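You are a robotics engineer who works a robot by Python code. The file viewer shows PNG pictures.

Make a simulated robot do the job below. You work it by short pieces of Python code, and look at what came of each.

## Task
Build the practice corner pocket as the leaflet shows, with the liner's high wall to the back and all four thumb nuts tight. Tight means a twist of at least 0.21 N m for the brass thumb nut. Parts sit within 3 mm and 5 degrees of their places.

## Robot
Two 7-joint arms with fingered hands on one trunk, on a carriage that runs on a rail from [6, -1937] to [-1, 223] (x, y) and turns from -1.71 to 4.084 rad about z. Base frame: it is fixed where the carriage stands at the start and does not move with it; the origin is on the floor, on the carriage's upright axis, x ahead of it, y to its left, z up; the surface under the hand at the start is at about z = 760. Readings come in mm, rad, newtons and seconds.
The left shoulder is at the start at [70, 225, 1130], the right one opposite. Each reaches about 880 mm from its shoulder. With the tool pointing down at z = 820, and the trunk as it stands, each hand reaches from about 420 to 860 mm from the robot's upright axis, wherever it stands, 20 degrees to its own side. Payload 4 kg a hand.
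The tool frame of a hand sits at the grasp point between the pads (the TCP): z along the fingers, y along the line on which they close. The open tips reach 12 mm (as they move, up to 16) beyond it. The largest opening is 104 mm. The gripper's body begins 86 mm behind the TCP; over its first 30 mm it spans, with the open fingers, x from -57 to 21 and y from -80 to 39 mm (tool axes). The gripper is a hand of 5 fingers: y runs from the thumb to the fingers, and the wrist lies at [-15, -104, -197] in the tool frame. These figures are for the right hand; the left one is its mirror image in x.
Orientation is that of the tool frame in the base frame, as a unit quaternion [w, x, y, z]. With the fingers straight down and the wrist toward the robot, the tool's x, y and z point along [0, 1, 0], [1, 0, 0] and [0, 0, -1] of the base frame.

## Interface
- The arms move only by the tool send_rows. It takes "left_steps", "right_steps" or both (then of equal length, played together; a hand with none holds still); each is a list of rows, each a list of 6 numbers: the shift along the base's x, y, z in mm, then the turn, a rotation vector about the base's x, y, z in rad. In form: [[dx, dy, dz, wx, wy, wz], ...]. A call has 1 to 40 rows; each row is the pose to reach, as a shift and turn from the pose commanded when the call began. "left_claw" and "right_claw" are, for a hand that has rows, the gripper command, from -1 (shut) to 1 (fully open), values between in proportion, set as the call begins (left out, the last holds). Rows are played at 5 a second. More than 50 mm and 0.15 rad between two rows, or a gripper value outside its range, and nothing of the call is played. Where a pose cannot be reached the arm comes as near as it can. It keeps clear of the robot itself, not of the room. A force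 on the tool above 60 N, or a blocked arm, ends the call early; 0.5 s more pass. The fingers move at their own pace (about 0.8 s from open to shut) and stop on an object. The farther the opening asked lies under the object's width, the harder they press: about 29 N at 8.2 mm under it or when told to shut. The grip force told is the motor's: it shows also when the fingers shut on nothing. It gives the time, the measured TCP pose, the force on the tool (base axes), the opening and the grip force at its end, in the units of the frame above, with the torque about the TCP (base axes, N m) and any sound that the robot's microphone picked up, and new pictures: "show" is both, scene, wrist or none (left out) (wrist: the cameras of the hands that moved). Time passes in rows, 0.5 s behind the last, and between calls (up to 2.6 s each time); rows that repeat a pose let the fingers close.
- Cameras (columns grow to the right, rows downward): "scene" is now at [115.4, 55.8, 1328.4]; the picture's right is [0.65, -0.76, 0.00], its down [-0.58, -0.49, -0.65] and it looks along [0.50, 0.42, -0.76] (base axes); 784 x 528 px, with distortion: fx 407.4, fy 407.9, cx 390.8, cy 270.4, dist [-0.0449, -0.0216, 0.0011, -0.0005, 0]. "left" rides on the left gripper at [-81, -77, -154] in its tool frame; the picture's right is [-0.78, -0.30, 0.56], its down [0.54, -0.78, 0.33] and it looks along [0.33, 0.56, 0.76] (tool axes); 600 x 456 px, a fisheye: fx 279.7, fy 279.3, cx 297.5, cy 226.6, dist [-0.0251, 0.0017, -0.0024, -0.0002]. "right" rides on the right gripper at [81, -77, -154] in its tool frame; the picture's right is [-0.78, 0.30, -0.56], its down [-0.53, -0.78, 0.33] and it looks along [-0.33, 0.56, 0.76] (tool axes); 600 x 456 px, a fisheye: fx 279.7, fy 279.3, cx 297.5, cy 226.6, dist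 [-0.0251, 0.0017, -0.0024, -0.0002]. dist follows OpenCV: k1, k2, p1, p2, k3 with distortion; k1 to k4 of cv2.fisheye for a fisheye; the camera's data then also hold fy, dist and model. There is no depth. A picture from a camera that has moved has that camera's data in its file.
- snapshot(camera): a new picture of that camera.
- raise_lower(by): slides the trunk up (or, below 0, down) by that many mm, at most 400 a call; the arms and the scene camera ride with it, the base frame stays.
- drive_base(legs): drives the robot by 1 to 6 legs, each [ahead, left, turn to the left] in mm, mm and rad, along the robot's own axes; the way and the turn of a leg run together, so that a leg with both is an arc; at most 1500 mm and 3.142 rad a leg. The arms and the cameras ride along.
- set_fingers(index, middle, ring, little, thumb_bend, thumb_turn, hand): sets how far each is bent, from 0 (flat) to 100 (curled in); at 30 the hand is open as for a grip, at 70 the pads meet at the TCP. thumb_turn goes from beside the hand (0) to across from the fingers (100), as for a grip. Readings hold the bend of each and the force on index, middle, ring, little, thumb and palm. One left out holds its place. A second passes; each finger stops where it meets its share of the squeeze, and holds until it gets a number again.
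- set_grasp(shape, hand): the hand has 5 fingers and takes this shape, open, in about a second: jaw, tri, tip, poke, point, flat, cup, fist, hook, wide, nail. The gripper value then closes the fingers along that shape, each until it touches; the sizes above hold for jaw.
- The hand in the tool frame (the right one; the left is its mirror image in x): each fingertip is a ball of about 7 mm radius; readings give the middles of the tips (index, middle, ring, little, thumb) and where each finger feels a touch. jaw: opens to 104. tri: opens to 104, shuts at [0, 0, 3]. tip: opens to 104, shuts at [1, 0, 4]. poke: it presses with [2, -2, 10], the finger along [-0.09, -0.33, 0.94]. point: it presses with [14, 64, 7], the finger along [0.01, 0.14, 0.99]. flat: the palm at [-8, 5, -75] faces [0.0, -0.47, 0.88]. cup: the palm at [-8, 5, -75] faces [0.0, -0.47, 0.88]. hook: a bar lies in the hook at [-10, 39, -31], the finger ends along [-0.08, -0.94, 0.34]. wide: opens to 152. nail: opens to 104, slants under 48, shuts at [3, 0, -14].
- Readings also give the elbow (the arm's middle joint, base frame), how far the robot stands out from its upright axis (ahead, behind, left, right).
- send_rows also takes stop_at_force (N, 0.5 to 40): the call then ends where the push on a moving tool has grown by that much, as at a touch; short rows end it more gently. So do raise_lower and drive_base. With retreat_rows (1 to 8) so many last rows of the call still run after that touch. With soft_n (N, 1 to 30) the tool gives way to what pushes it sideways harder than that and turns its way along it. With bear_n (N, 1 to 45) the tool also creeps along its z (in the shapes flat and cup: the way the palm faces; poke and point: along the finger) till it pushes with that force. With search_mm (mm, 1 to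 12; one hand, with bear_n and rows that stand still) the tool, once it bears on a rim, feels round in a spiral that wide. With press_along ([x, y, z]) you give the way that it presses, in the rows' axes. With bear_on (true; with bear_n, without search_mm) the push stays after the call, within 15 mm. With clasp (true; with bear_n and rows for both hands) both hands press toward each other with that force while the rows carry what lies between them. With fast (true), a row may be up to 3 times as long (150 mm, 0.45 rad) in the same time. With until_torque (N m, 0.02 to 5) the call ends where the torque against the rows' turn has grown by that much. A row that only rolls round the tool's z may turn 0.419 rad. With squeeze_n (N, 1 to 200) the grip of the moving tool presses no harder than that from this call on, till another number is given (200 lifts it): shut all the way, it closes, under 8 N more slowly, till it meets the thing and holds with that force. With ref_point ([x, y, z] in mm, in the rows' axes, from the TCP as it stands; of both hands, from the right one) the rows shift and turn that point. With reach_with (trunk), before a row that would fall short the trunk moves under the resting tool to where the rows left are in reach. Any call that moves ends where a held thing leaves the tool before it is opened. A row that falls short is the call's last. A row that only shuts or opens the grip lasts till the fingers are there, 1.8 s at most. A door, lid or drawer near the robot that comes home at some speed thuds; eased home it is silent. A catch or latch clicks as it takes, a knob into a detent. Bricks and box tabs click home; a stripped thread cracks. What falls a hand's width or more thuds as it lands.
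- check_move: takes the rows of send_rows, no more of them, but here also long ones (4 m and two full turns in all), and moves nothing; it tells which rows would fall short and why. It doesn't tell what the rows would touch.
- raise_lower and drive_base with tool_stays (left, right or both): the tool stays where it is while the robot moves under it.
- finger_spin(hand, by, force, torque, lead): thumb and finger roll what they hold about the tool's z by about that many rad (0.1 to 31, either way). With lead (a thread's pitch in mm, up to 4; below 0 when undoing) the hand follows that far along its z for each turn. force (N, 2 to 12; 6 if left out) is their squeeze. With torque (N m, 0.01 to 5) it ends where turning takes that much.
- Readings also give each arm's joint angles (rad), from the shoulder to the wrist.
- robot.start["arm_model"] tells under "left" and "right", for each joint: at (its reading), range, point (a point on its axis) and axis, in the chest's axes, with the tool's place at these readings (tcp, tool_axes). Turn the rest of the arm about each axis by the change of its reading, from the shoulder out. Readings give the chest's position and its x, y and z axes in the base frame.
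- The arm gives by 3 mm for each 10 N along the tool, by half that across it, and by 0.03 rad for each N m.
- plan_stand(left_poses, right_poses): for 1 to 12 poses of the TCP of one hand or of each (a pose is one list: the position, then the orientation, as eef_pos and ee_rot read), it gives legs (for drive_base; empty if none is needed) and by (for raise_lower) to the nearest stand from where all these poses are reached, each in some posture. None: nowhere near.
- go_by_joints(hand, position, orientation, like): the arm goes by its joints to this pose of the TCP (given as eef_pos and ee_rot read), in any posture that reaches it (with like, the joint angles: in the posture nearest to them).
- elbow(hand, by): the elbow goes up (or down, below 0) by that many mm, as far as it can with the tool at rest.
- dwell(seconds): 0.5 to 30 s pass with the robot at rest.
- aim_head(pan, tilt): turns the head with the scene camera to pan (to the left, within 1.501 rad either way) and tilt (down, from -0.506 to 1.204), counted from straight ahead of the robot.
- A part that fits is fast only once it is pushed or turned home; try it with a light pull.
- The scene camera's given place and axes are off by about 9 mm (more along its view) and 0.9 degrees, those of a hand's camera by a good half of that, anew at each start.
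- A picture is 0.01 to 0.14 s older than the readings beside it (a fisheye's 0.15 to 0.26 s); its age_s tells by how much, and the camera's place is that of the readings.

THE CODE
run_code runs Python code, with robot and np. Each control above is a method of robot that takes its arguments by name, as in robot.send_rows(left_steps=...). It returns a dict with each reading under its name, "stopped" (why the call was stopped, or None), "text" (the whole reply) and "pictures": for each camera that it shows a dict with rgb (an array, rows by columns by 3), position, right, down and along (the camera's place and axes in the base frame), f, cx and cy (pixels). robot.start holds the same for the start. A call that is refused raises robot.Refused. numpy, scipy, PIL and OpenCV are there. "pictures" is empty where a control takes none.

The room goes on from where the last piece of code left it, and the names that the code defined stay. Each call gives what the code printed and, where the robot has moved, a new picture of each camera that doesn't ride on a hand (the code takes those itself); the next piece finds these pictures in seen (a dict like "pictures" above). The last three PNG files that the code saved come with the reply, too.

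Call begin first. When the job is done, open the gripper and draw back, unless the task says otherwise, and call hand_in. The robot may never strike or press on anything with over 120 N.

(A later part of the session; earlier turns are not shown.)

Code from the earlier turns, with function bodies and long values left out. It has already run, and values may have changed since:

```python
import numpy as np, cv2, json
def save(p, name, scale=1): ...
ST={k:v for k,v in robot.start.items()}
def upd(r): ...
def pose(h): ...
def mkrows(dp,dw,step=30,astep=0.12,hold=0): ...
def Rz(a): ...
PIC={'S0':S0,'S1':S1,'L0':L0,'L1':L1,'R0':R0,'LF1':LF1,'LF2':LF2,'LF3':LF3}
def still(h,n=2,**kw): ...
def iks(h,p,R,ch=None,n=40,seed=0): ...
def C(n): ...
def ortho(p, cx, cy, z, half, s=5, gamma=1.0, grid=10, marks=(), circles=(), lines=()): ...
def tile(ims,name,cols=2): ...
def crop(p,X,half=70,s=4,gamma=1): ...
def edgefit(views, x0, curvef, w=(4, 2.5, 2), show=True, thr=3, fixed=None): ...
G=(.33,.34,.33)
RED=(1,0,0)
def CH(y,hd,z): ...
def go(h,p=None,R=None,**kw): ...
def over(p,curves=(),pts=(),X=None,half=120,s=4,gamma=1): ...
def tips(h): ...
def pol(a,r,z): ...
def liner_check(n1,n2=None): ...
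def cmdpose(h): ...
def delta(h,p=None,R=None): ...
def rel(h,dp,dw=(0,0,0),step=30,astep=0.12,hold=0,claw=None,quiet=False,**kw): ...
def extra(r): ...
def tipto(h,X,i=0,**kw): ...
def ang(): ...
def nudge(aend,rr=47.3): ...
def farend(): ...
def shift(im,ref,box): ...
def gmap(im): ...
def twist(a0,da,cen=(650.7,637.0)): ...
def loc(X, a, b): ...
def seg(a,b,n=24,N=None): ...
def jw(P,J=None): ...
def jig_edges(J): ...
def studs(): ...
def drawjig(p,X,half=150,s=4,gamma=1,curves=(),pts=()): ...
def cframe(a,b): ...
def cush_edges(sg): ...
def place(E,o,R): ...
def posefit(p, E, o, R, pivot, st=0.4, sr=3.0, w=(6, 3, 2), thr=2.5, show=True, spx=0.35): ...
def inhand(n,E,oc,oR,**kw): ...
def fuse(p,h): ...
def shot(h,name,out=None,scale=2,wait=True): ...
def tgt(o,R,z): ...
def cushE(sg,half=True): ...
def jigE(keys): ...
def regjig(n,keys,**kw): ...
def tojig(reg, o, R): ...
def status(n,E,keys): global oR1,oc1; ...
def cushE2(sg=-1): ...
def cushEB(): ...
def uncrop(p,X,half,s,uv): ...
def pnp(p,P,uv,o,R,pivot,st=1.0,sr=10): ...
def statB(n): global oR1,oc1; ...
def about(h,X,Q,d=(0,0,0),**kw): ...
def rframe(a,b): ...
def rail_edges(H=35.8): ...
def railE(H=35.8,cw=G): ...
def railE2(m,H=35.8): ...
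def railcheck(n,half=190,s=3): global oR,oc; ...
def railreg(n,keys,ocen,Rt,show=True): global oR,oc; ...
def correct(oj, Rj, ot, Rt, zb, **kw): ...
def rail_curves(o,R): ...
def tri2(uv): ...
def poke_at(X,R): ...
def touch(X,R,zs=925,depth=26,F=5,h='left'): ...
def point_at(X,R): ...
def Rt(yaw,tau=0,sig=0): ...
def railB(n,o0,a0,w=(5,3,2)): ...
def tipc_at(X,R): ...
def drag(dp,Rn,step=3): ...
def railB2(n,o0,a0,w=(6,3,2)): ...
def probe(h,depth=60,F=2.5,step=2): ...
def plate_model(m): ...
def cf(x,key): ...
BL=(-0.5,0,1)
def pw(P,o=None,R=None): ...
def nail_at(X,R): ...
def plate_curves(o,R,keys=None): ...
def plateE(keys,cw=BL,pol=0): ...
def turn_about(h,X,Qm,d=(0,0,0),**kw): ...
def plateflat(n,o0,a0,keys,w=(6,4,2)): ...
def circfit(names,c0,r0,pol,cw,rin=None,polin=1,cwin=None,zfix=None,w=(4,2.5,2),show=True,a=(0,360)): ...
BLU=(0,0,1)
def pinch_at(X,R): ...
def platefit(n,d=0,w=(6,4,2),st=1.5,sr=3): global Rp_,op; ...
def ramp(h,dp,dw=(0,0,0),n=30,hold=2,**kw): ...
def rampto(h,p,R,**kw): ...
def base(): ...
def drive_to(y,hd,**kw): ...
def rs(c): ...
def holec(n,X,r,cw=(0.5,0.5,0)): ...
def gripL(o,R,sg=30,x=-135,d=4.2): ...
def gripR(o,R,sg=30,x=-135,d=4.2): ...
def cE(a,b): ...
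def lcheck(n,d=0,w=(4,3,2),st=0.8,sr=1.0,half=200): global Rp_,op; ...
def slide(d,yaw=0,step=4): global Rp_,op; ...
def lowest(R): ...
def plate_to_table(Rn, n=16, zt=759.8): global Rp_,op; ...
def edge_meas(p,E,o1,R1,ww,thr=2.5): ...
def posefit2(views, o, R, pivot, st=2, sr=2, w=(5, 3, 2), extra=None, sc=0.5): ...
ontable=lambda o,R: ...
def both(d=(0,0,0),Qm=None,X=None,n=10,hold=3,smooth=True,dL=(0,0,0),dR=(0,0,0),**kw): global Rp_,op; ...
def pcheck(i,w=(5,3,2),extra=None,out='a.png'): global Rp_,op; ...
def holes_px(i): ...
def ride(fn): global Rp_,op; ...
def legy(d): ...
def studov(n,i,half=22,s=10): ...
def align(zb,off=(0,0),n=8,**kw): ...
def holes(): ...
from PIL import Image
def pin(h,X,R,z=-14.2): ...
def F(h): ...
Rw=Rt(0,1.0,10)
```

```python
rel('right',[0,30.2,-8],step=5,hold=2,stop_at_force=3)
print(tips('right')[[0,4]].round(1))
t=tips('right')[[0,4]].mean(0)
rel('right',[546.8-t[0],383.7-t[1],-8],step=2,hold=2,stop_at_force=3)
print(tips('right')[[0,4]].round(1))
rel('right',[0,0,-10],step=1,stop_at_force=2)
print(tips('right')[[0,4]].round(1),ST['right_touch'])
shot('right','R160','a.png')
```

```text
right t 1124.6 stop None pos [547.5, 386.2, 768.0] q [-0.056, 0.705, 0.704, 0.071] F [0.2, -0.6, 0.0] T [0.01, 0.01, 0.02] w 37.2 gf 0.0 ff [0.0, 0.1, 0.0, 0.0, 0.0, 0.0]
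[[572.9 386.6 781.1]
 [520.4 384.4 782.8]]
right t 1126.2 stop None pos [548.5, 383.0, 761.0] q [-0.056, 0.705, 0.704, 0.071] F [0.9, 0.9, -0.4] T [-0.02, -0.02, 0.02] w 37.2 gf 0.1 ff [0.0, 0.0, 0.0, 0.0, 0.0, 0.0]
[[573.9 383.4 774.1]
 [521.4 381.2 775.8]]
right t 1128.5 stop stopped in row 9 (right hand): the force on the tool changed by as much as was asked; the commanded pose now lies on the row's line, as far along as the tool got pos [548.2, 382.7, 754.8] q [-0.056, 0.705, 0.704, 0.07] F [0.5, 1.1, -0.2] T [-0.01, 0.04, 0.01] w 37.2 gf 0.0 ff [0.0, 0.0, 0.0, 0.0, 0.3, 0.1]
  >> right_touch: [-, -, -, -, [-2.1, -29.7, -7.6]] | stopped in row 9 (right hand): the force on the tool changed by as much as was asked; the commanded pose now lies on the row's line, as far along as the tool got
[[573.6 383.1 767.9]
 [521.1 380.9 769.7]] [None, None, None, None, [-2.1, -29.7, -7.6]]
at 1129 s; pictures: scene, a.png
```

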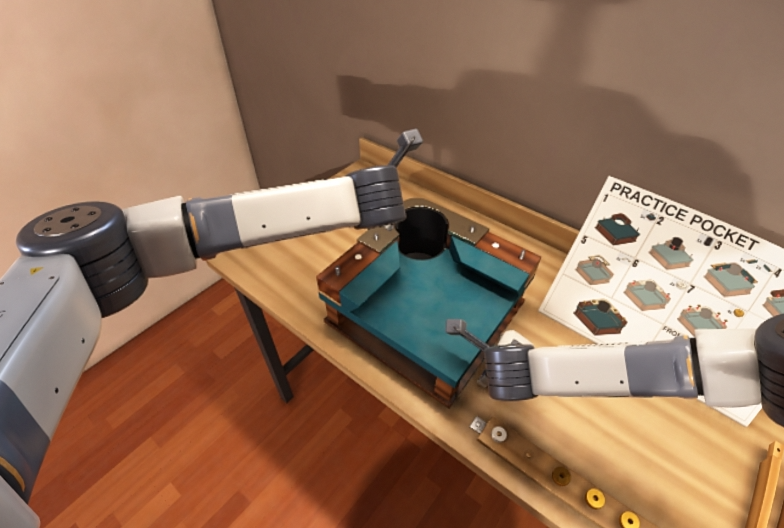

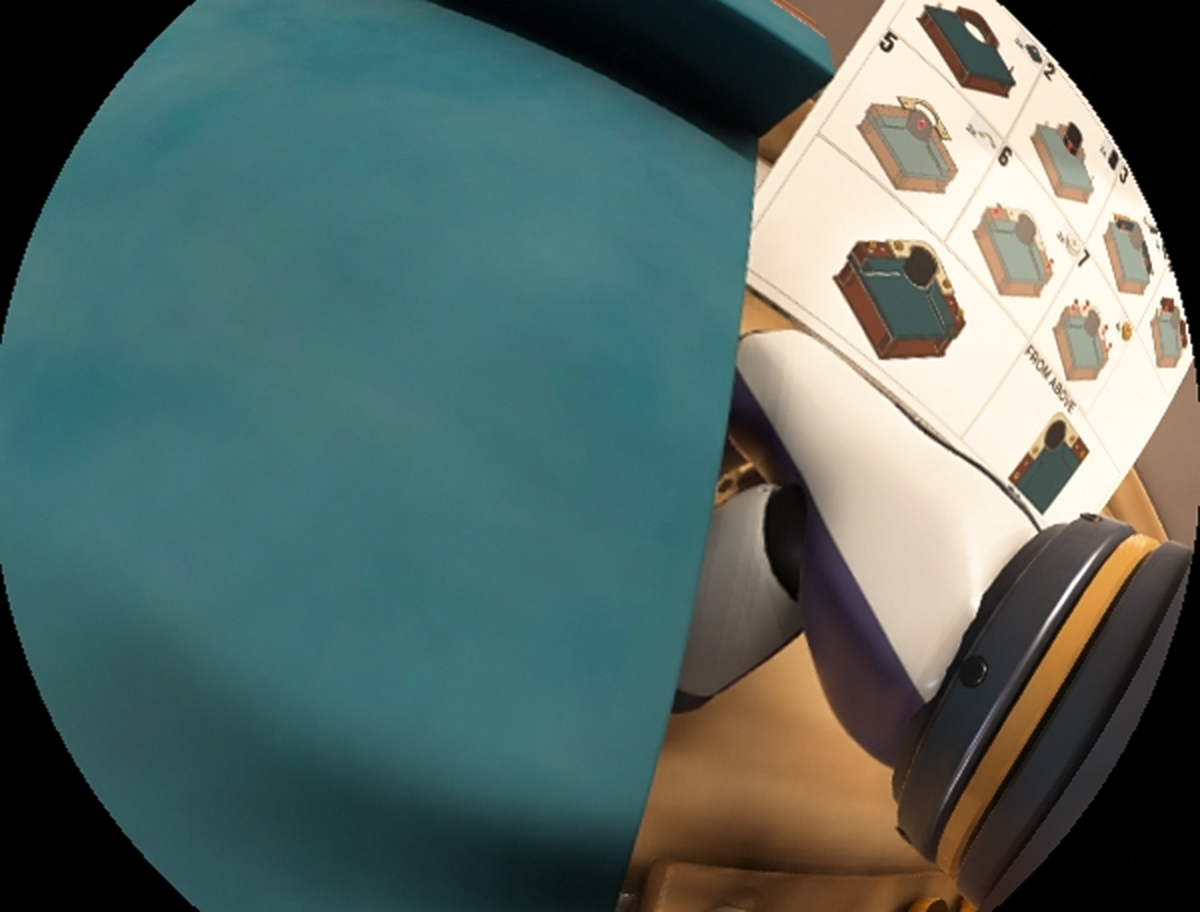

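```python
rel('right',[-0.4,0.9,0],hold=1)
rel('right',[0,0,0],hold=7,bear_n=2.5,claw=-1,squeeze_n=5)
print(ST['right_fingertips'],ST['right_touch'])
rel('right',[0,-3,16],step=6,hold=1)
rel('right',[0,-45,10],step=10,hold=1)
print(ST['right_fingertips'],ST['right_touch'])
shot('right','R161')
t=tips('right')[[0,4]].mean(0)
tile([crop(C('R161'),t,half=60,s=7),Image.fromarray(C('R161')['rgb']).resize((840,638))],'a.png')
```

```text
right t 1129.6 stop None pos [546.9, 384.2, 753.2] q [-0.056, 0.705, 0.704, 0.071] F [-0.5, 0.1, -0.3] T [-0.01, 0.01, 0.04] w 37.2 gf 0.2 ff [0.0, 0.0, 0.0, 0.0, 0.2, 0.0]
right t 1133.0 stop None pos [548.3, 385.2, 754.4] q [-0.056, 0.704, 0.704, 0.072] F [0.2, 0.0, 2.9] T [-0.01, 0.02, -0.02] w 17.2 gf 5.1 ff [6.4, 0.0, 0.0, 0.0, 7.7, 0.1]
  >> right_touch: [[1.0, 7.3, -9.5], -, -, -, [0.1, -18.2, -11.2]]
[[4.2, 12.0, -13.1], [-9.2, -2.6, -56.4], [-25.1, -5.5, -63.7], [-37.2, -5.7, -68.4], [1.8, -22.3, -14.6]] [[1.0, 7.3, -9.5], None, None, None, [0.1, -18.2, -11.2]]
right t 1134.1 stop None pos [548.5, 381.2, 768.7] q [-0.056, 0.705, 0.704, 0.071] F [0.4, 0.0, -0.2] T [-0.01, 0.01, 0.02] w 17.2 gf 4.6 ff [5.8, 0.0, 0.0, 0.1, 5.9, 0.1]
  >> right_touch: [[2.0, 7.1, -11.4], -, -, -, [1.5, -16.7, -13.1]]
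right t 1135.5 stop None pos [549.3, 338.6, 778.5] q [-0.056, 0.704, 0.704, 0.072] F [-0.5, -0.5, 0.3] T [0.01, -0.03, -0.01] w 17.2 gf 5.4 ff [5.7, 0.1, 0.0, 0.1, 5.8, 0.1]
  >> right_touch: [[1.6, 7.1, -11.1], -, -, -, [2.8, -16.6, -13.7]]
[[4.2, 12.0, -13.1], [-9.2, -2.6, -56.4], [-25.1, -5.5, -63.7], [-37.2, -5.7, -68.4], [1.8, -22.3, -14.6]] [[1.6, 7.1, -11.1], None, None, None, [2.8, -16.6, -13.7]]
at 1136 s; pictures: scene, a.png
```

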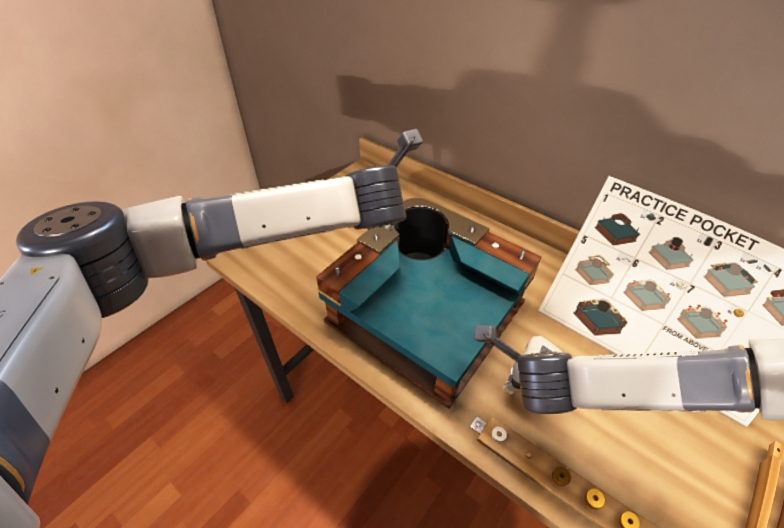

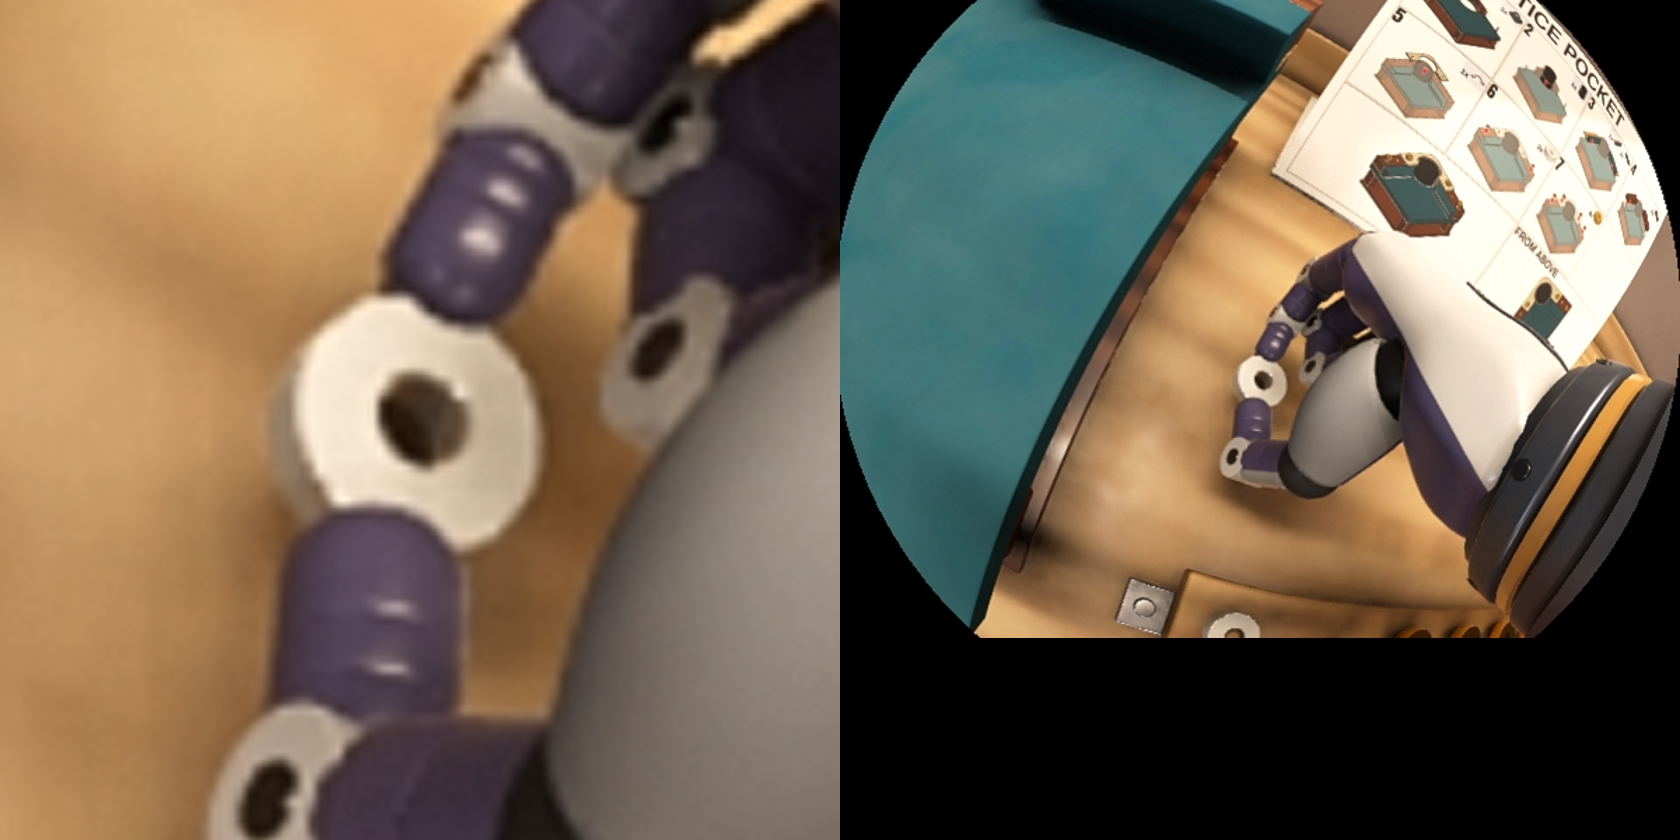

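```python
def circ3(c,n,r,a0=0,a1=360,m=48,ref=(1,0,0)):
    n=np.asarray(n,float); n=n/np.linalg.norm(n); e1=np.asarray(ref,float)-n*(n@np.asarray(ref,float)); e1/=np.linalg.norm(e1); e2=np.cross(n,e1)
    a=np.radians(np.linspace(a0,a1,m)); N=np.cos(a)[:,None]*e1+np.sin(a)[:,None]*e2
    return np.asarray(c,float)+r*N,N
def nrm(x): v=np.array([x[3],x[4],1.]); return v/np.linalg.norm(v)
def diskfit(views,x0,w=(3,2,1.5),fixed=None,ref=(1,0,0),show=True):
    # views: (name,(dz,r,a0,a1,m),pol,cw)
    def cf(x,k): return circ3(x[:3]+nrm(x)*k[0],nrm(x),k[1],k[2],k[3],k[4],ref)
    x=edgefit([(C(n),k,p_,cw) for n,k,p_,cw in views],np.array(x0,float),cf,w=w,show=show,fixed=fixed)
    return x
def totool(h,X,name=None):
    p,R=pose(h) if name is None else PIC[name]['tcp']; return (np.asarray(X)-p)@R
rel('right',[0,0,180],step=20,hold=0)
go('right',[670,400,945],None,step=20,hold=2)
shot('right','R162'); shot('left','L162',wait=False)
p,R=pose('right'); c0=p+R@np.array([2.2,-4.8,-14.5])
def wviews(n): return [(n,(0,11.9,35,140,20),-1,BLU),(n,(0,11.9,215,325,20),-1,BLU),(n,(0,4.45,0,360,24),1,BLU)]
x=diskfit(wviews('R162'),list(c0)+[0,0])
print('tool',totool('right',x[:3]).round(2),'tilt',np.degrees(x[3:]).round(1),ST['right_touch'])
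cv=[circ3(x[:3],nrm(x),11.9)[0],circ3(x[:3],nrm(x),4.45)[0],circ3(x[:3]-8*nrm(x),nrm(x),11.9)[0]]
tile([over(C('R162'),cv,X=x[:3],half=60,s=7),over(C('L162'),cv,X=x[:3],half=60,s=7)],'a.png')
```

```text
right t 1138.4 stop None pos [549.0, 336.9, 957.9] q [-0.056, 0.704, 0.705, 0.071] F [0.2, -0.1, 0.8] T [0.04, -0.02, 0.01] w 17.2 gf 5.2 ff [5.6, 0.1, 0.0, 0.0, 5.6, 0.0]
  >> right_touch: [[2.6, 6.3, -11.2], -, -, -, [1.9, -15.6, -12.6]]
right t 1140.6 stop None pos [668.7, 400.0, 944.6] q [-0.056, 0.704, 0.705, 0.071] F [-0.9, 0.1, 0.1] T [0.0, -0.04, 0.0] w 17.2 gf 4.6 ff [5.6, 0.0, 0.0, 0.0, 5.5, 0.0]
  >> right_touch: [[1.0, 7.2, -10.8], -, -, -, [1.8, -15.4, -13.0]]
  elbow [521.5, 45.2, 1235.3] q [1.566, 0.707, -1.876, 1.625, -2.32, 1.154, -1.302] chest [-1.6, 213.6, 1239.1]
fit [665.19 399.34 956.22  -0.     0.11] rms 0.38 [(18, 0.03), (3, 0.35), (22, -0.14)]
tool [  1.33  -3.16 -11.64] tilt [-0.   6.1] [[0.9, 7.1, -10.9], None, None, None, [2.7, -15.8, -13.2]]
at 1141 s; pictures: scene, a.png
```

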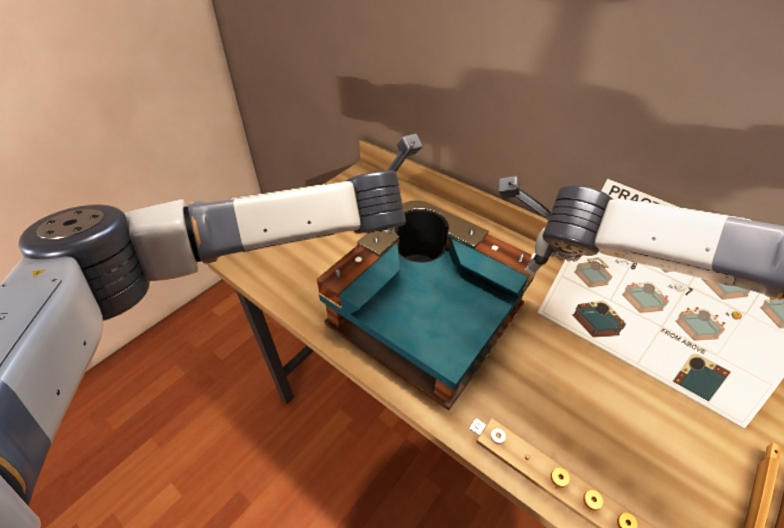

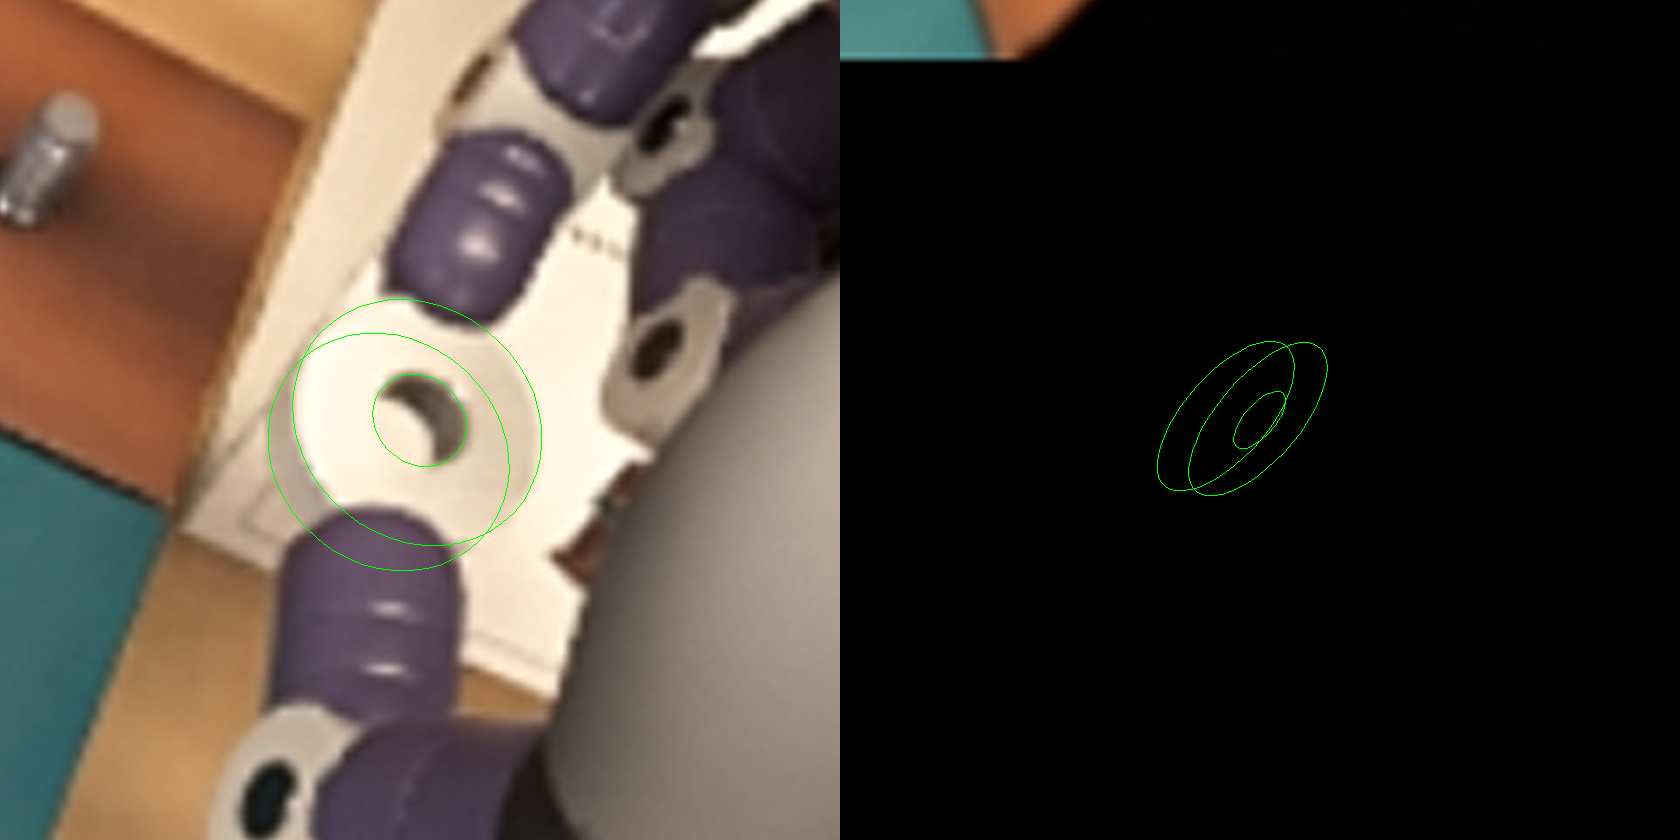

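```python
def wviews(n): return [(n,(0,11.9,35,140,20),-1,BLU),(n,(0,11.9,215,325,20),-1,BLU),(n,(0,4.45,0,360,24),1,BLU)]
def wfit(n,h='right',c0=(2.2,-4.5,-14),tl=(0,0)):
    p,R=PIC[n]['tcp']; x=diskfit(wviews(n),list(p+R@np.array(c0))+list(tl),ref=R[:,1])
    print(n,'tool',totool(h,x[:3],n).round(2),'tilt',np.degrees(x[3:]).round(1)); return x
x=wfit('R161')
go('right',[700,465,935],None,step=15,hold=2)
shot('right','R163')
x=wfit('R163')
S=studs(); print(S)
cv=[circ3(x[:3],nrm(x),11.9)[0],circ3(x[:3],nrm(x),4.45)[0],circ3(x[:3]-8*nrm(x),nrm(x),11.9)[0]]
st=lambda i,z=922,r=3.3:circ3([S[i][0],S[i][1],z],[0,0,1],r)[0]
tile([over(C('R163'),cv+[st(3),st(3,901,4),st(2),st(2,909,4)],X=x[:3],half=100,s=6),over(C('R162'),[st(3),st(3,901,4)],X=[698,436,915],half=40,s=12)],'a.png')
```

```text
fit [543.82 339.22 792.77   0.01  -0.  ] rms 0.25 [(20, -0.02), (20, -0.03), (24, 0.14)]
R161 tool [  2.97  -5.21 -14.74] tilt [ 0.6 -0.1]
right t 1143.0 stop None pos [699.5, 463.6, 934.9] q [-0.052, 0.704, 0.705, 0.069] F [-0.2, 0.1, -0.2] T [0.03, -0.01, -0.01] w 17.2 gf 4.6 ff [5.7, 0.1, 0.0, 0.0, 5.5, 0.1]
  >> right_touch: [[2.7, 7.3, -10.9], -, -, -, [2.3, -17.1, -12.9]]
  elbow [518.9, 120.0, 1216.5] q [1.522, 0.497, -1.85, 1.307, -2.258, 1.093, -1.396] chest [-1.6, 213.8, 1239.1]
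fit [692.98 465.25 950.28   0.02   0.01] rms 0.28 [(20, -0.05), (20, -0.01), (24, 0.01)]
R163 tool [  3.46  -5.71 -15.65] tilt [1.3 0.7]
[[447.345 677.277 919.5  ]
 [557.325 679.389 919.5  ]
 [695.911 546.025 919.5  ]
 [698.023 436.045 919.5  ]]
at 1144 s; pictures: scene
```

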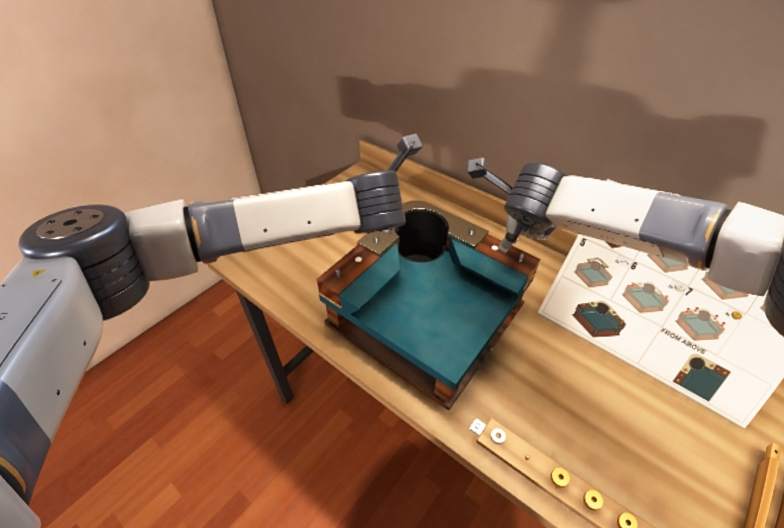

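View /tmp/a.png

```text
The path /tmp/a.png does not exist. Please provide a valid path.
```

```python
import os; print(os.getcwd())
tile([over(C('R163'),cv+[st(3),st(3,901,4),st(2),st(2,909,4)],X=x[:3],half=100,s=4),over(C('R162'),[st(3),st(3,901,4)],X=[698,436,915],half=33,s=12)],'b.png')
```

```text
/workdir/runs/start0
at 1144 s; pictures: b.png
```

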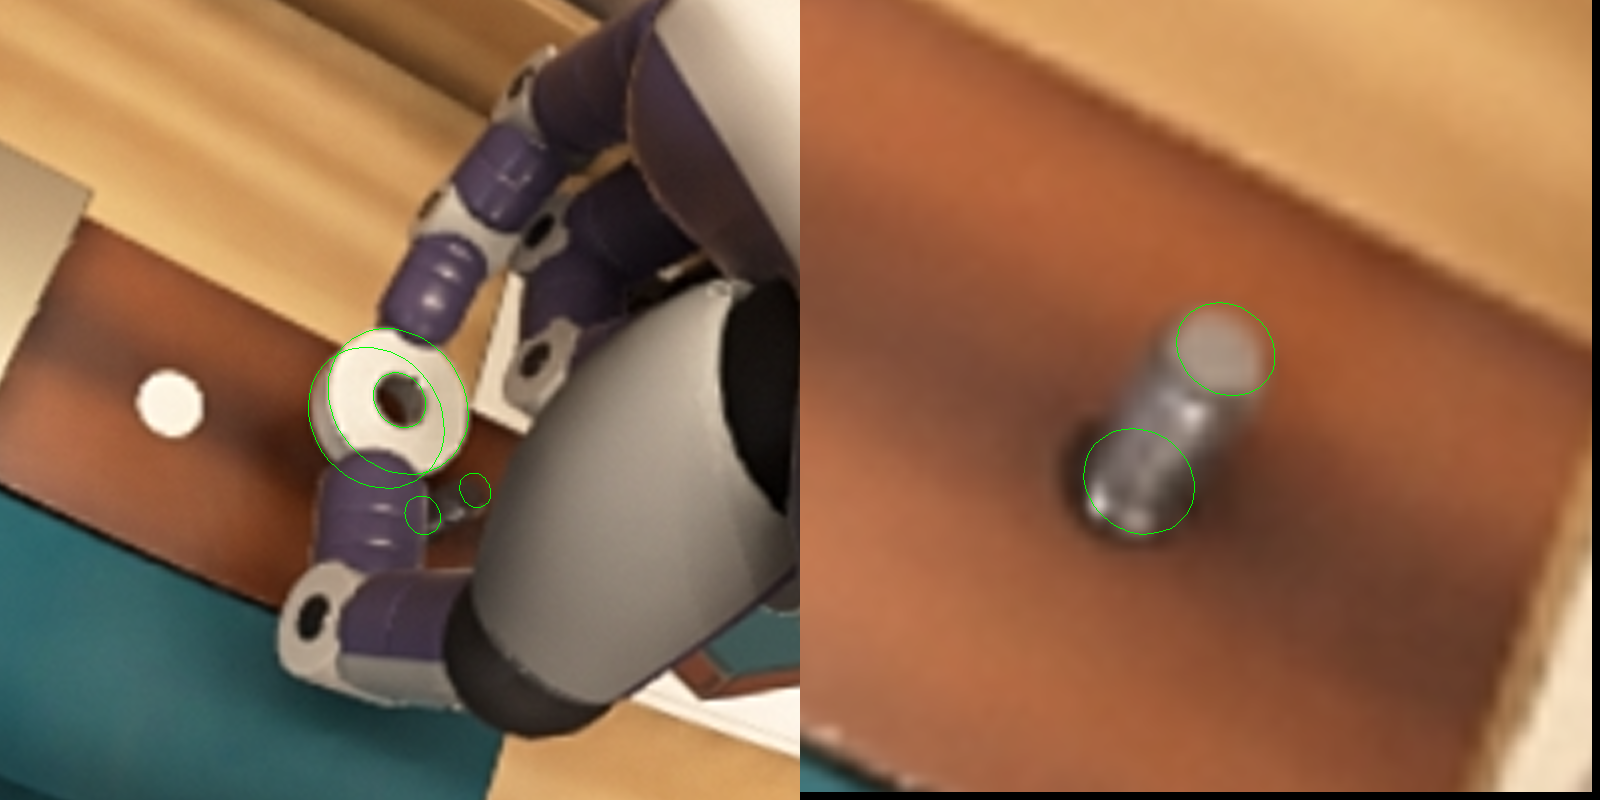

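```python
def held(h,ct): p,R=pose(h); return p+R@np.asarray(ct,float)
def bring(h,ct,X,step=5,hold=3,**kw):
    p,R=cmdpose(h); return rel(h,np.asarray(X,float)-(p+R@np.asarray(ct,float)),step=step,hold=hold,**kw)
ct=np.array([2.9,-5.1,-14.6])
bring('right',ct,[697.8,436.2,945])
bring('right',ct,[697.8,436.2,933],step=3,stop_at_force=2.5)
shot('right','R164')
print(held('right',ct).round(1),(PIC['R164']['tcp'][0]+PIC['R164']['tcp'][1]@ct).round(1))
def wshow(n,x,i,out='a.png',half=45,s=10):
    cv=[circ3(x[:3],nrm(x),11.9)[0],circ3(x[:3],nrm(x),4.45)[0],circ3(x[:3]-8*nrm(x),nrm(x),4.45)[0]]
    tile([crop(C(n),x[:3]-[0,0,8],half=half,s=s*0.9,gamma=0.8),over(C(n),cv+[st(i),st(i,901,4)],X=x[:3]-[0,0,8],half=half,s=s*0.9)],out)
x=wfit('R164'); wshow('R164',x,3)
```

```text
right t 1145.5 stop None pos [703.1, 436.0, 930.9] q [-0.052, 0.704, 0.705, 0.069] F [-0.2, 0.4, -0.2] T [0.01, 0.0, 0.01] w 17.2 gf 4.4 ff [5.7, 0.0, 0.1, 0.0, 5.5, 0.0]
  >> right_touch: [[2.0, 6.5, -10.9], -, -, -, [2.2, -16.5, -13.2]]
right t 1147.3 stop None pos [703.5, 434.6, 917.2] q [-0.052, 0.704, 0.705, 0.069] F [-0.1, 0.0, -0.3] T [0.01, -0.03, 0.02] w 17.2 gf 5.4 ff [5.8, 0.0, 0.0, 0.0, 5.6, 0.0]
  >> right_touch: [[2.1, 6.3, -11.0], -, -, -, [1.3, -15.7, -13.3]]
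[698.  435.1 932.2] [698.1 435.7 932.3]
fit [697.66 435.89 932.93   0.03   0.02] rms 0.28 [(20, -0.06), (18, -0.02), (24, 0.06)]
R164 tool [  3.24  -5.51 -15.21] tilt [1.9 1.4]
at 1148 s; pictures: scene, a.png
```

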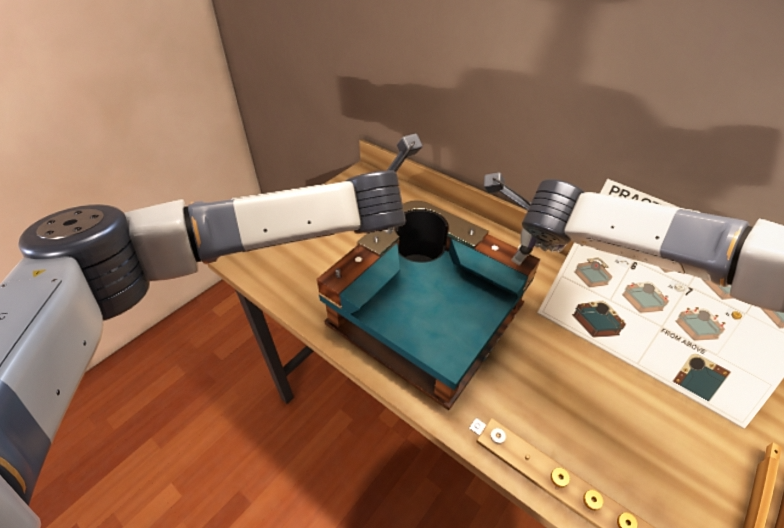

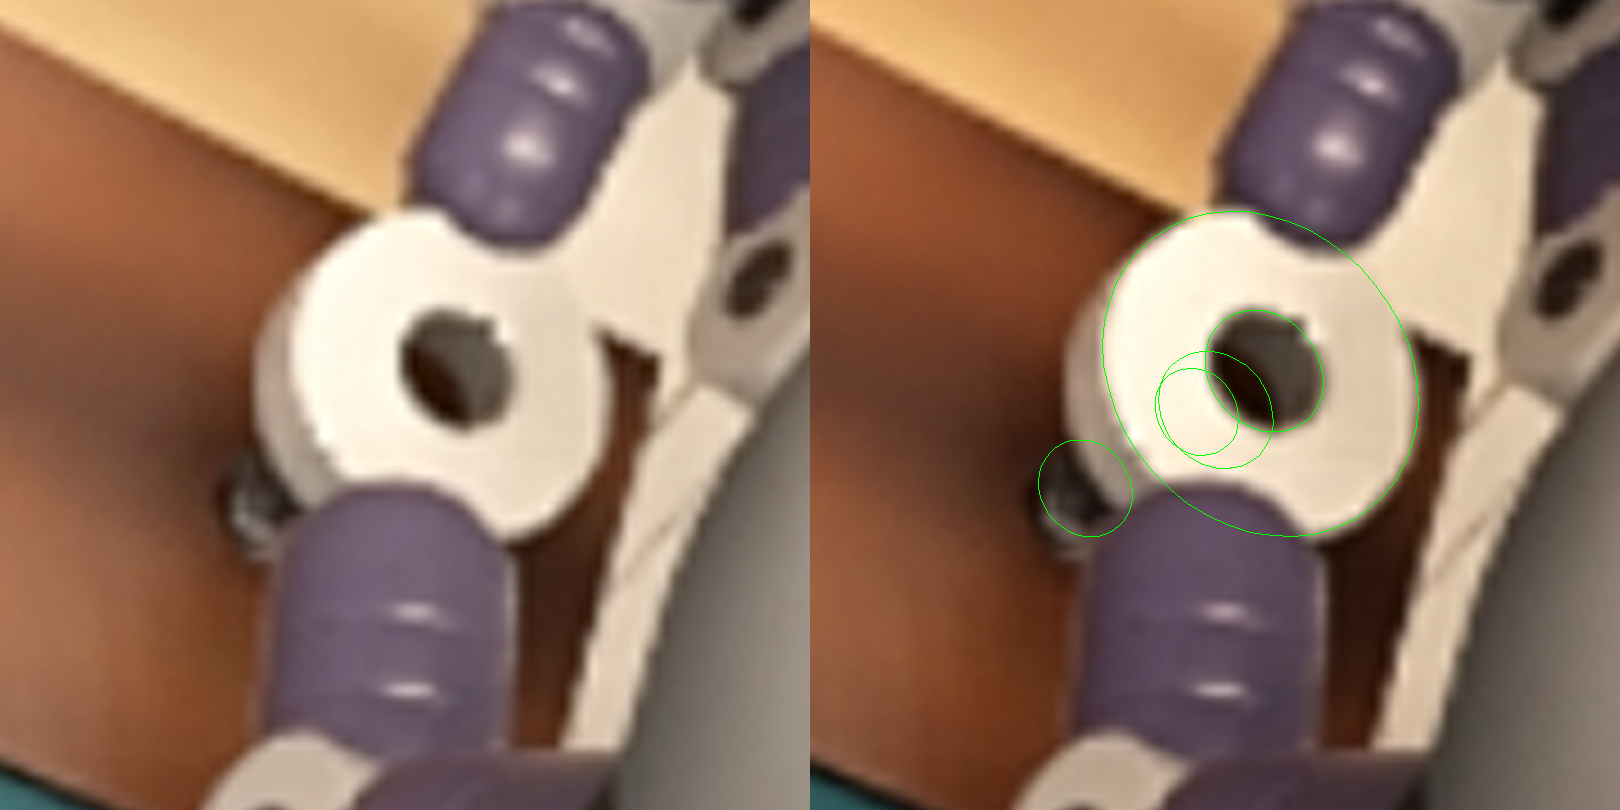

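```python
rel('right',[-0.3,0.6,-1],hold=1,quiet=True)
r=rel('right',[0,0,-10],step=1,hold=2,stop_at_force=2)
print(held('right',ct).round(1),F('right'))
shot('right','R165'); x=wfit('R165'); wshow('R165',x,3)
```

```text
right t 1151.1 stop None pos [703.6, 435.9, 906.8] q [-0.052, 0.704, 0.705, 0.069] F [-0.4, -0.2, -0.4] T [0.0, -0.03, 0.0] w 17.2 gf 5.0 ff [5.5, 0.0, 0.0, 0.1, 5.8, 0.1]
  >> right_touch: [[2.0, 7.4, -11.9], -, -, -, [2.1, -15.8, -13.0]]
[698.1 436.3 921.6] [-0.36  0.14 -0.04]
fit [697.92 436.58 922.37   0.01   0.01] rms 0.24 [(20, -0.04), (20, -0.0), (24, 0.01)]
R165 tool [  3.24  -5.59 -15.4 ] tilt [0.3 0.5]
at 1152 s; pictures: scene, a.png
```

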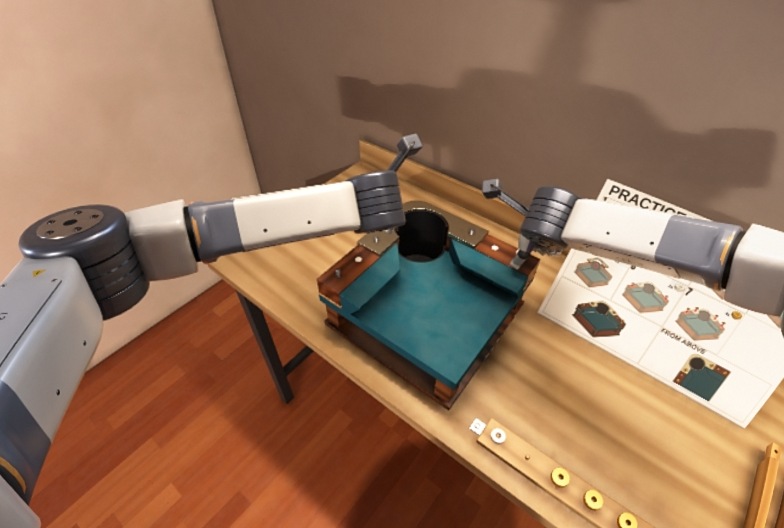

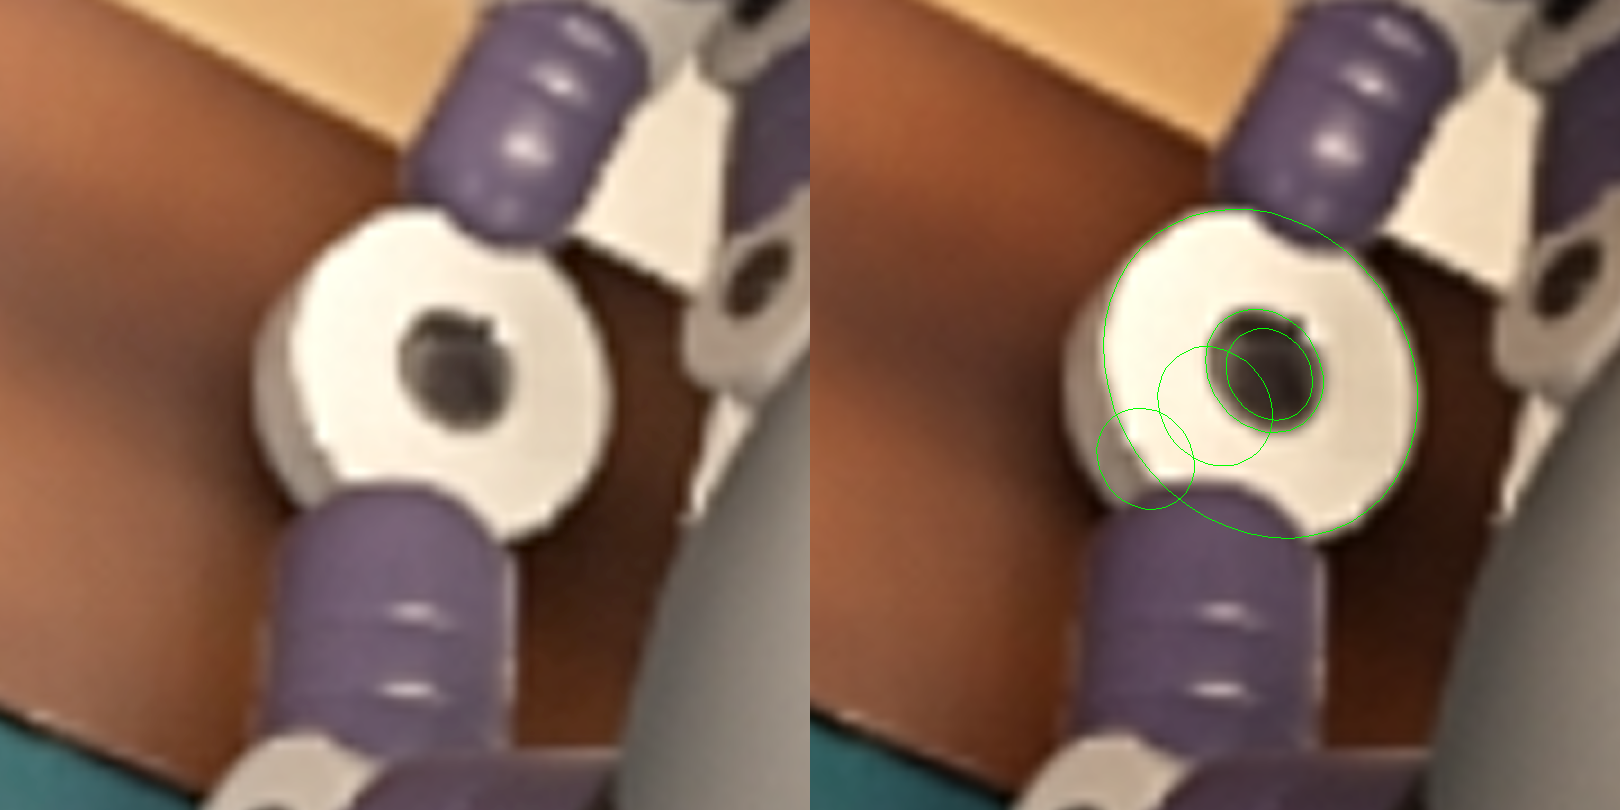

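```python
r=rel('right',[0,0,-16],step=1.5,hold=2,stop_at_force=2.5)
print(held('right',ct).round(1),F('right'))
if held('right',ct)[2]<912:
    rel('right',[0,0,0.8],hold=4,claw=-0.22)
    rel('right',[0,0,30],step=8,hold=1)
    rel('right',[-10,-35,10],step=15,hold=1)
    shot('right','R166')
    x=diskfit([('R166',(0,11.9,0,360,48),-1,BLU)],[698,436,909,0,0]); wshow('R166',x,3)
```

```text
right t 1154.2 stop stopped in row 10 (right hand): the force on the tool changed by as much as was asked; the commanded pose now lies on the row's line, as far along as the tool got pos [701.9, 436.5, 895.8] q [-0.052, 0.704, 0.705, 0.069] F [0.1, -0.1, 0.4] T [0.0, 0.04, 0.02] w 17.2 gf 5.1 ff [5.8, 0.0, 0.0, 0.0, 5.9, 0.1]
  >> right_touch: [[1.3, 6.7, -11.1], -, -, -, [1.8, -15.3, -13.0]] | stopped in row 10 (right hand): the force on the tool changed by as much as was asked; the commanded pose now lies on the row's line, as far along as the tool got
[696.4 436.9 910.6] [-0.45 -0.16 -0.2 ]
right t 1156.0 stop None pos [703.0, 437.2, 897.9] q [-0.052, 0.704, 0.705, 0.069] F [-0.1, 0.0, -0.2] T [-0.01, -0.02, 0.0] w 41.2 gf 0.1 ff [0.0, 0.1, 0.1, 0.1, 0.1, 0.1]
right t 1157.2 stop None pos [702.7, 433.6, 927.2] q [-0.052, 0.703, 0.705, 0.07] F [-1.0, -0.3, 0.3] T [0.02, 0.02, 0.0] w 41.2 gf 0.0 ff [0.0, 0.1, 0.1, 0.0, 0.0, 0.0]
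right t 1158.3 stop None pos [692.9, 400.7, 937.3] q [-0.053, 0.703, 0.705, 0.071] F [0.8, -0.1, -0.5] T [0.01, 0.01, 0.04] w 41.2 gf 0.0 ff [0.0, 0.1, 0.0, 0.1, 0.0, 0.0]
fit [696.88 436.08 912.62  -0.    -0.02] rms 0.25 [(48, -0.01)]
at 1159 s; pictures: scene, a.png
```

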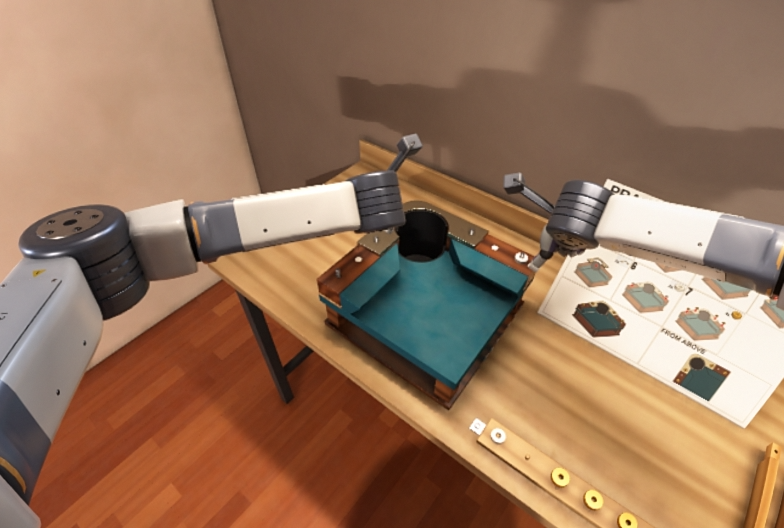

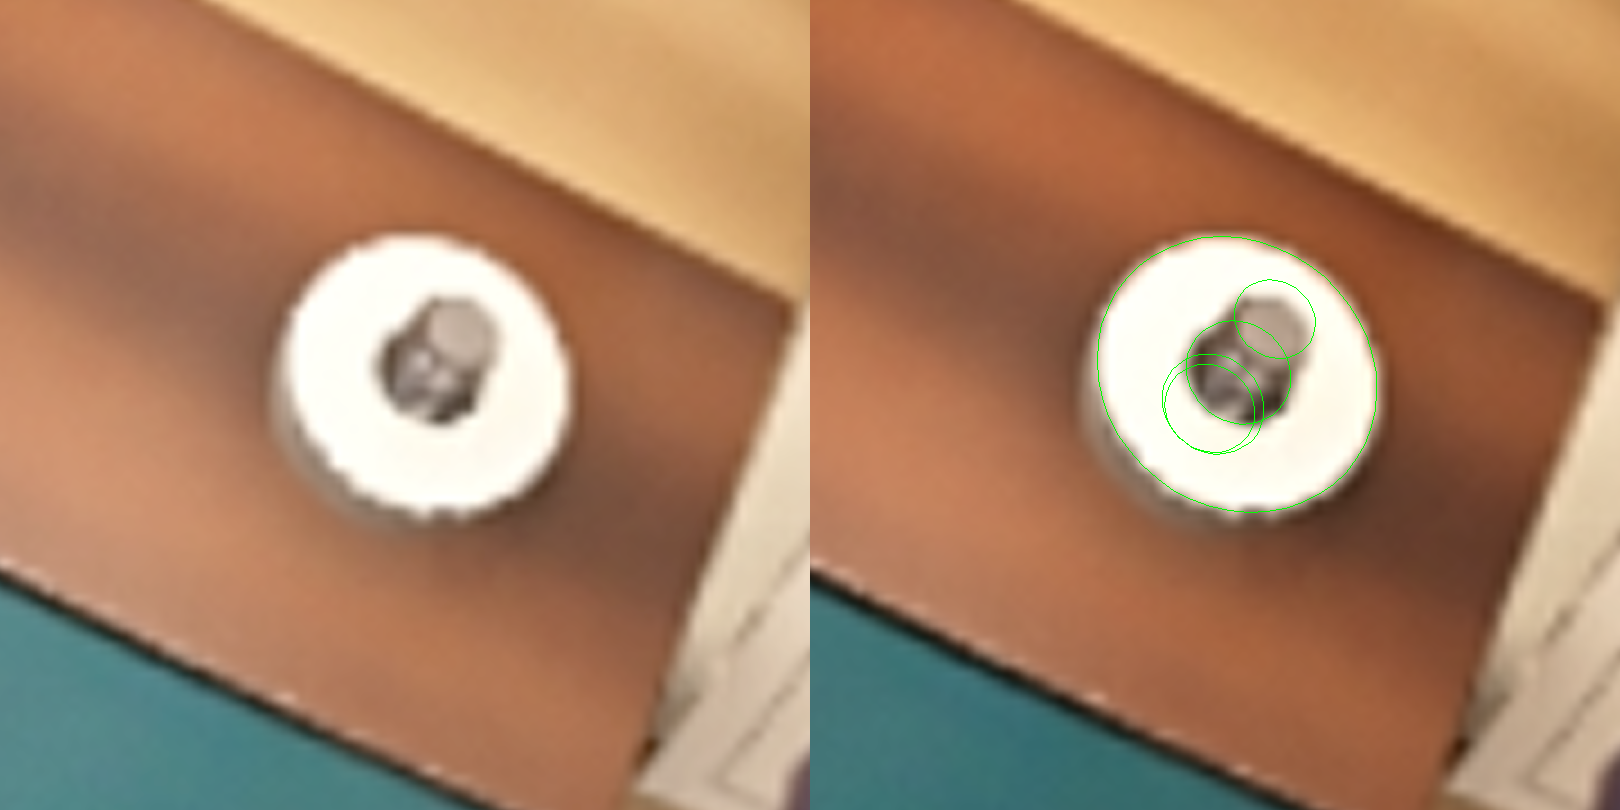

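```python
rel('left',[0,0,80],step=25)
p,R=cmdpose('left')
for tgt,Rr in (([200,850,1090],R),([200,850,1090],Rz(20)@R),([250,850,1090],Rt(60,15,0))):
    r=robot.check_move(left_steps=mkrows(*delta('left',tgt,Rr))); print(r['text'][:400])
for yaw in (0,20,40):
    Rr=Rt(yaw,1,0)
    r=robot.check_move(right_steps=mkrows(*delta('right',pin('right',[429.9,309.7,779],Rr),Rr))); print(yaw,r['text'][:400])
for yaw in (30,50,70):
    Rr=Rt(yaw,1,0)
    s=iks('right',pin('right',[447.3,677.3,909],Rr),Rr,n=20); print(yaw,[(round(m,2),q.round(2).tolist(),e.round().tolist()) for m,q,e in s[:3]])
```

```text
left t 1160.3 stop None pos [539.7, 678.5, 1056.8] q [0.271, -0.007, 0.962, 0.02] F [-0.4, 0.1, -0.8] T [0.0, -0.01, -0.01] w 72.3 gf 0.1 ff [0.1, 0.1, 0.1, 0.0, 0.0, 0.0]
every row is in reach
left fingertips at the last pose, as now bent (base frame): [[201.0, 892.0, 1089.0], [168.0, 846.0, 1126.0], [150.0, 841.0, 1124.0], [137.0, 840.0, 1124.0], [202.0, 809.0, 1087.0]]
every row is in reach
left fingertips at the last pose, as now bent (base frame): [[187.0, 890.0, 1089.0], [171.0, 835.0, 1126.0], [156.0, 825.0, 1124.0], [144.0, 819.0, 1124.0], [216.0, 812.0, 1087.0]]
every row is in reach
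left fingertips at the last pose, as now bent (base frame): [[270.0, 886.0, 1098.0], [234.0, 842.0, 1135.0], [217.0, 845.0, 1142.0], [206.0, 848.0, 1148.0], [230.0, 816.0, 1077.0]]
0 every row is in reach
right fingertips at the last pose, as now bent (base frame): [[458.0, 309.0, 780.0], [426.0, 298.0, 812.0], [423.0, 282.0, 820.0], [422.0, 271.0, 827.0], [402.0, 309.0, 780.0]]
20 every row is in reach
right fingertips at the last pose, as now bent (base frame): [[456.0, 318.0, 780.0], [430.0, 298.0, 812.0], [433.0, 282.0, 820.0], [435.0, 271.0, 827.0], [404.0, 299.0, 780.0]]
40 right hand would fall short: row 9, 10, 11 (row 9: joint 5 at its end (1 is at the shoulder); short by 23.0 mm and 0.052 rad; another posture of the arm reaches the last pose; with reach_with the robot looks for a place from which the rows are in reach)
right fingertips at the last pose, as now bent (base frame): [[452.0, 327.0, 780.0], [434.0, 299.0, 812.0], [442.0, 284.0, 820.0], [448.0, 275.0, 
30 [(np.float64(0.28), [1.21, -0.12, -1.51, 1.06, 0.56, -1.31, 1.37], [409.0, 294.0, 1124.0]), (np.float64(0.25), [1.06, -0.15, -1.26, 1.06, 0.33, -1.38, 1.22], [388.0, 289.0, 1084.0]), (np.float64(0.21), [0.96, -0.19, -1.08, 1.06, 0.15, -1.41, 1.1], [365.0, 290.0, 1058.0])]
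50 [(np.float64(0.38), [1.17, -0.03, -1.44, 1.14, 0.61, -1.12, 1.01], [427.0, 267.0, 1112.0]), (np.float64(0.36), [1.08, -0.04, -1.3, 1.14, 0.5, -1.18, 0.92], [414.0, 265.0, 1087.0]), (np.float64(0.33), [1.5, -0.07, -1.98, 1.14, -2.16, 0.87, -1.84], [438.0, 291.0, 1210.0])]
70 [(np.float64(0.44), [1.31, 0.04, -1.64, 1.13, 0.96, -0.83, 0.68], [451.0, 257.0, 1152.0]), (np.float64(0.44), [1.21, 0.04, -1.48, 1.13, 0.86, -0.91, 0.6], [443.0, 252.0, 1123.0]), (np.float64(0.35), [1.58, -0.05, -2.12, 1.13, -1.87, 0.55, -2.25], [444.0, 285.0, 1235.0])]
at 1160 s; pictures: scene
```

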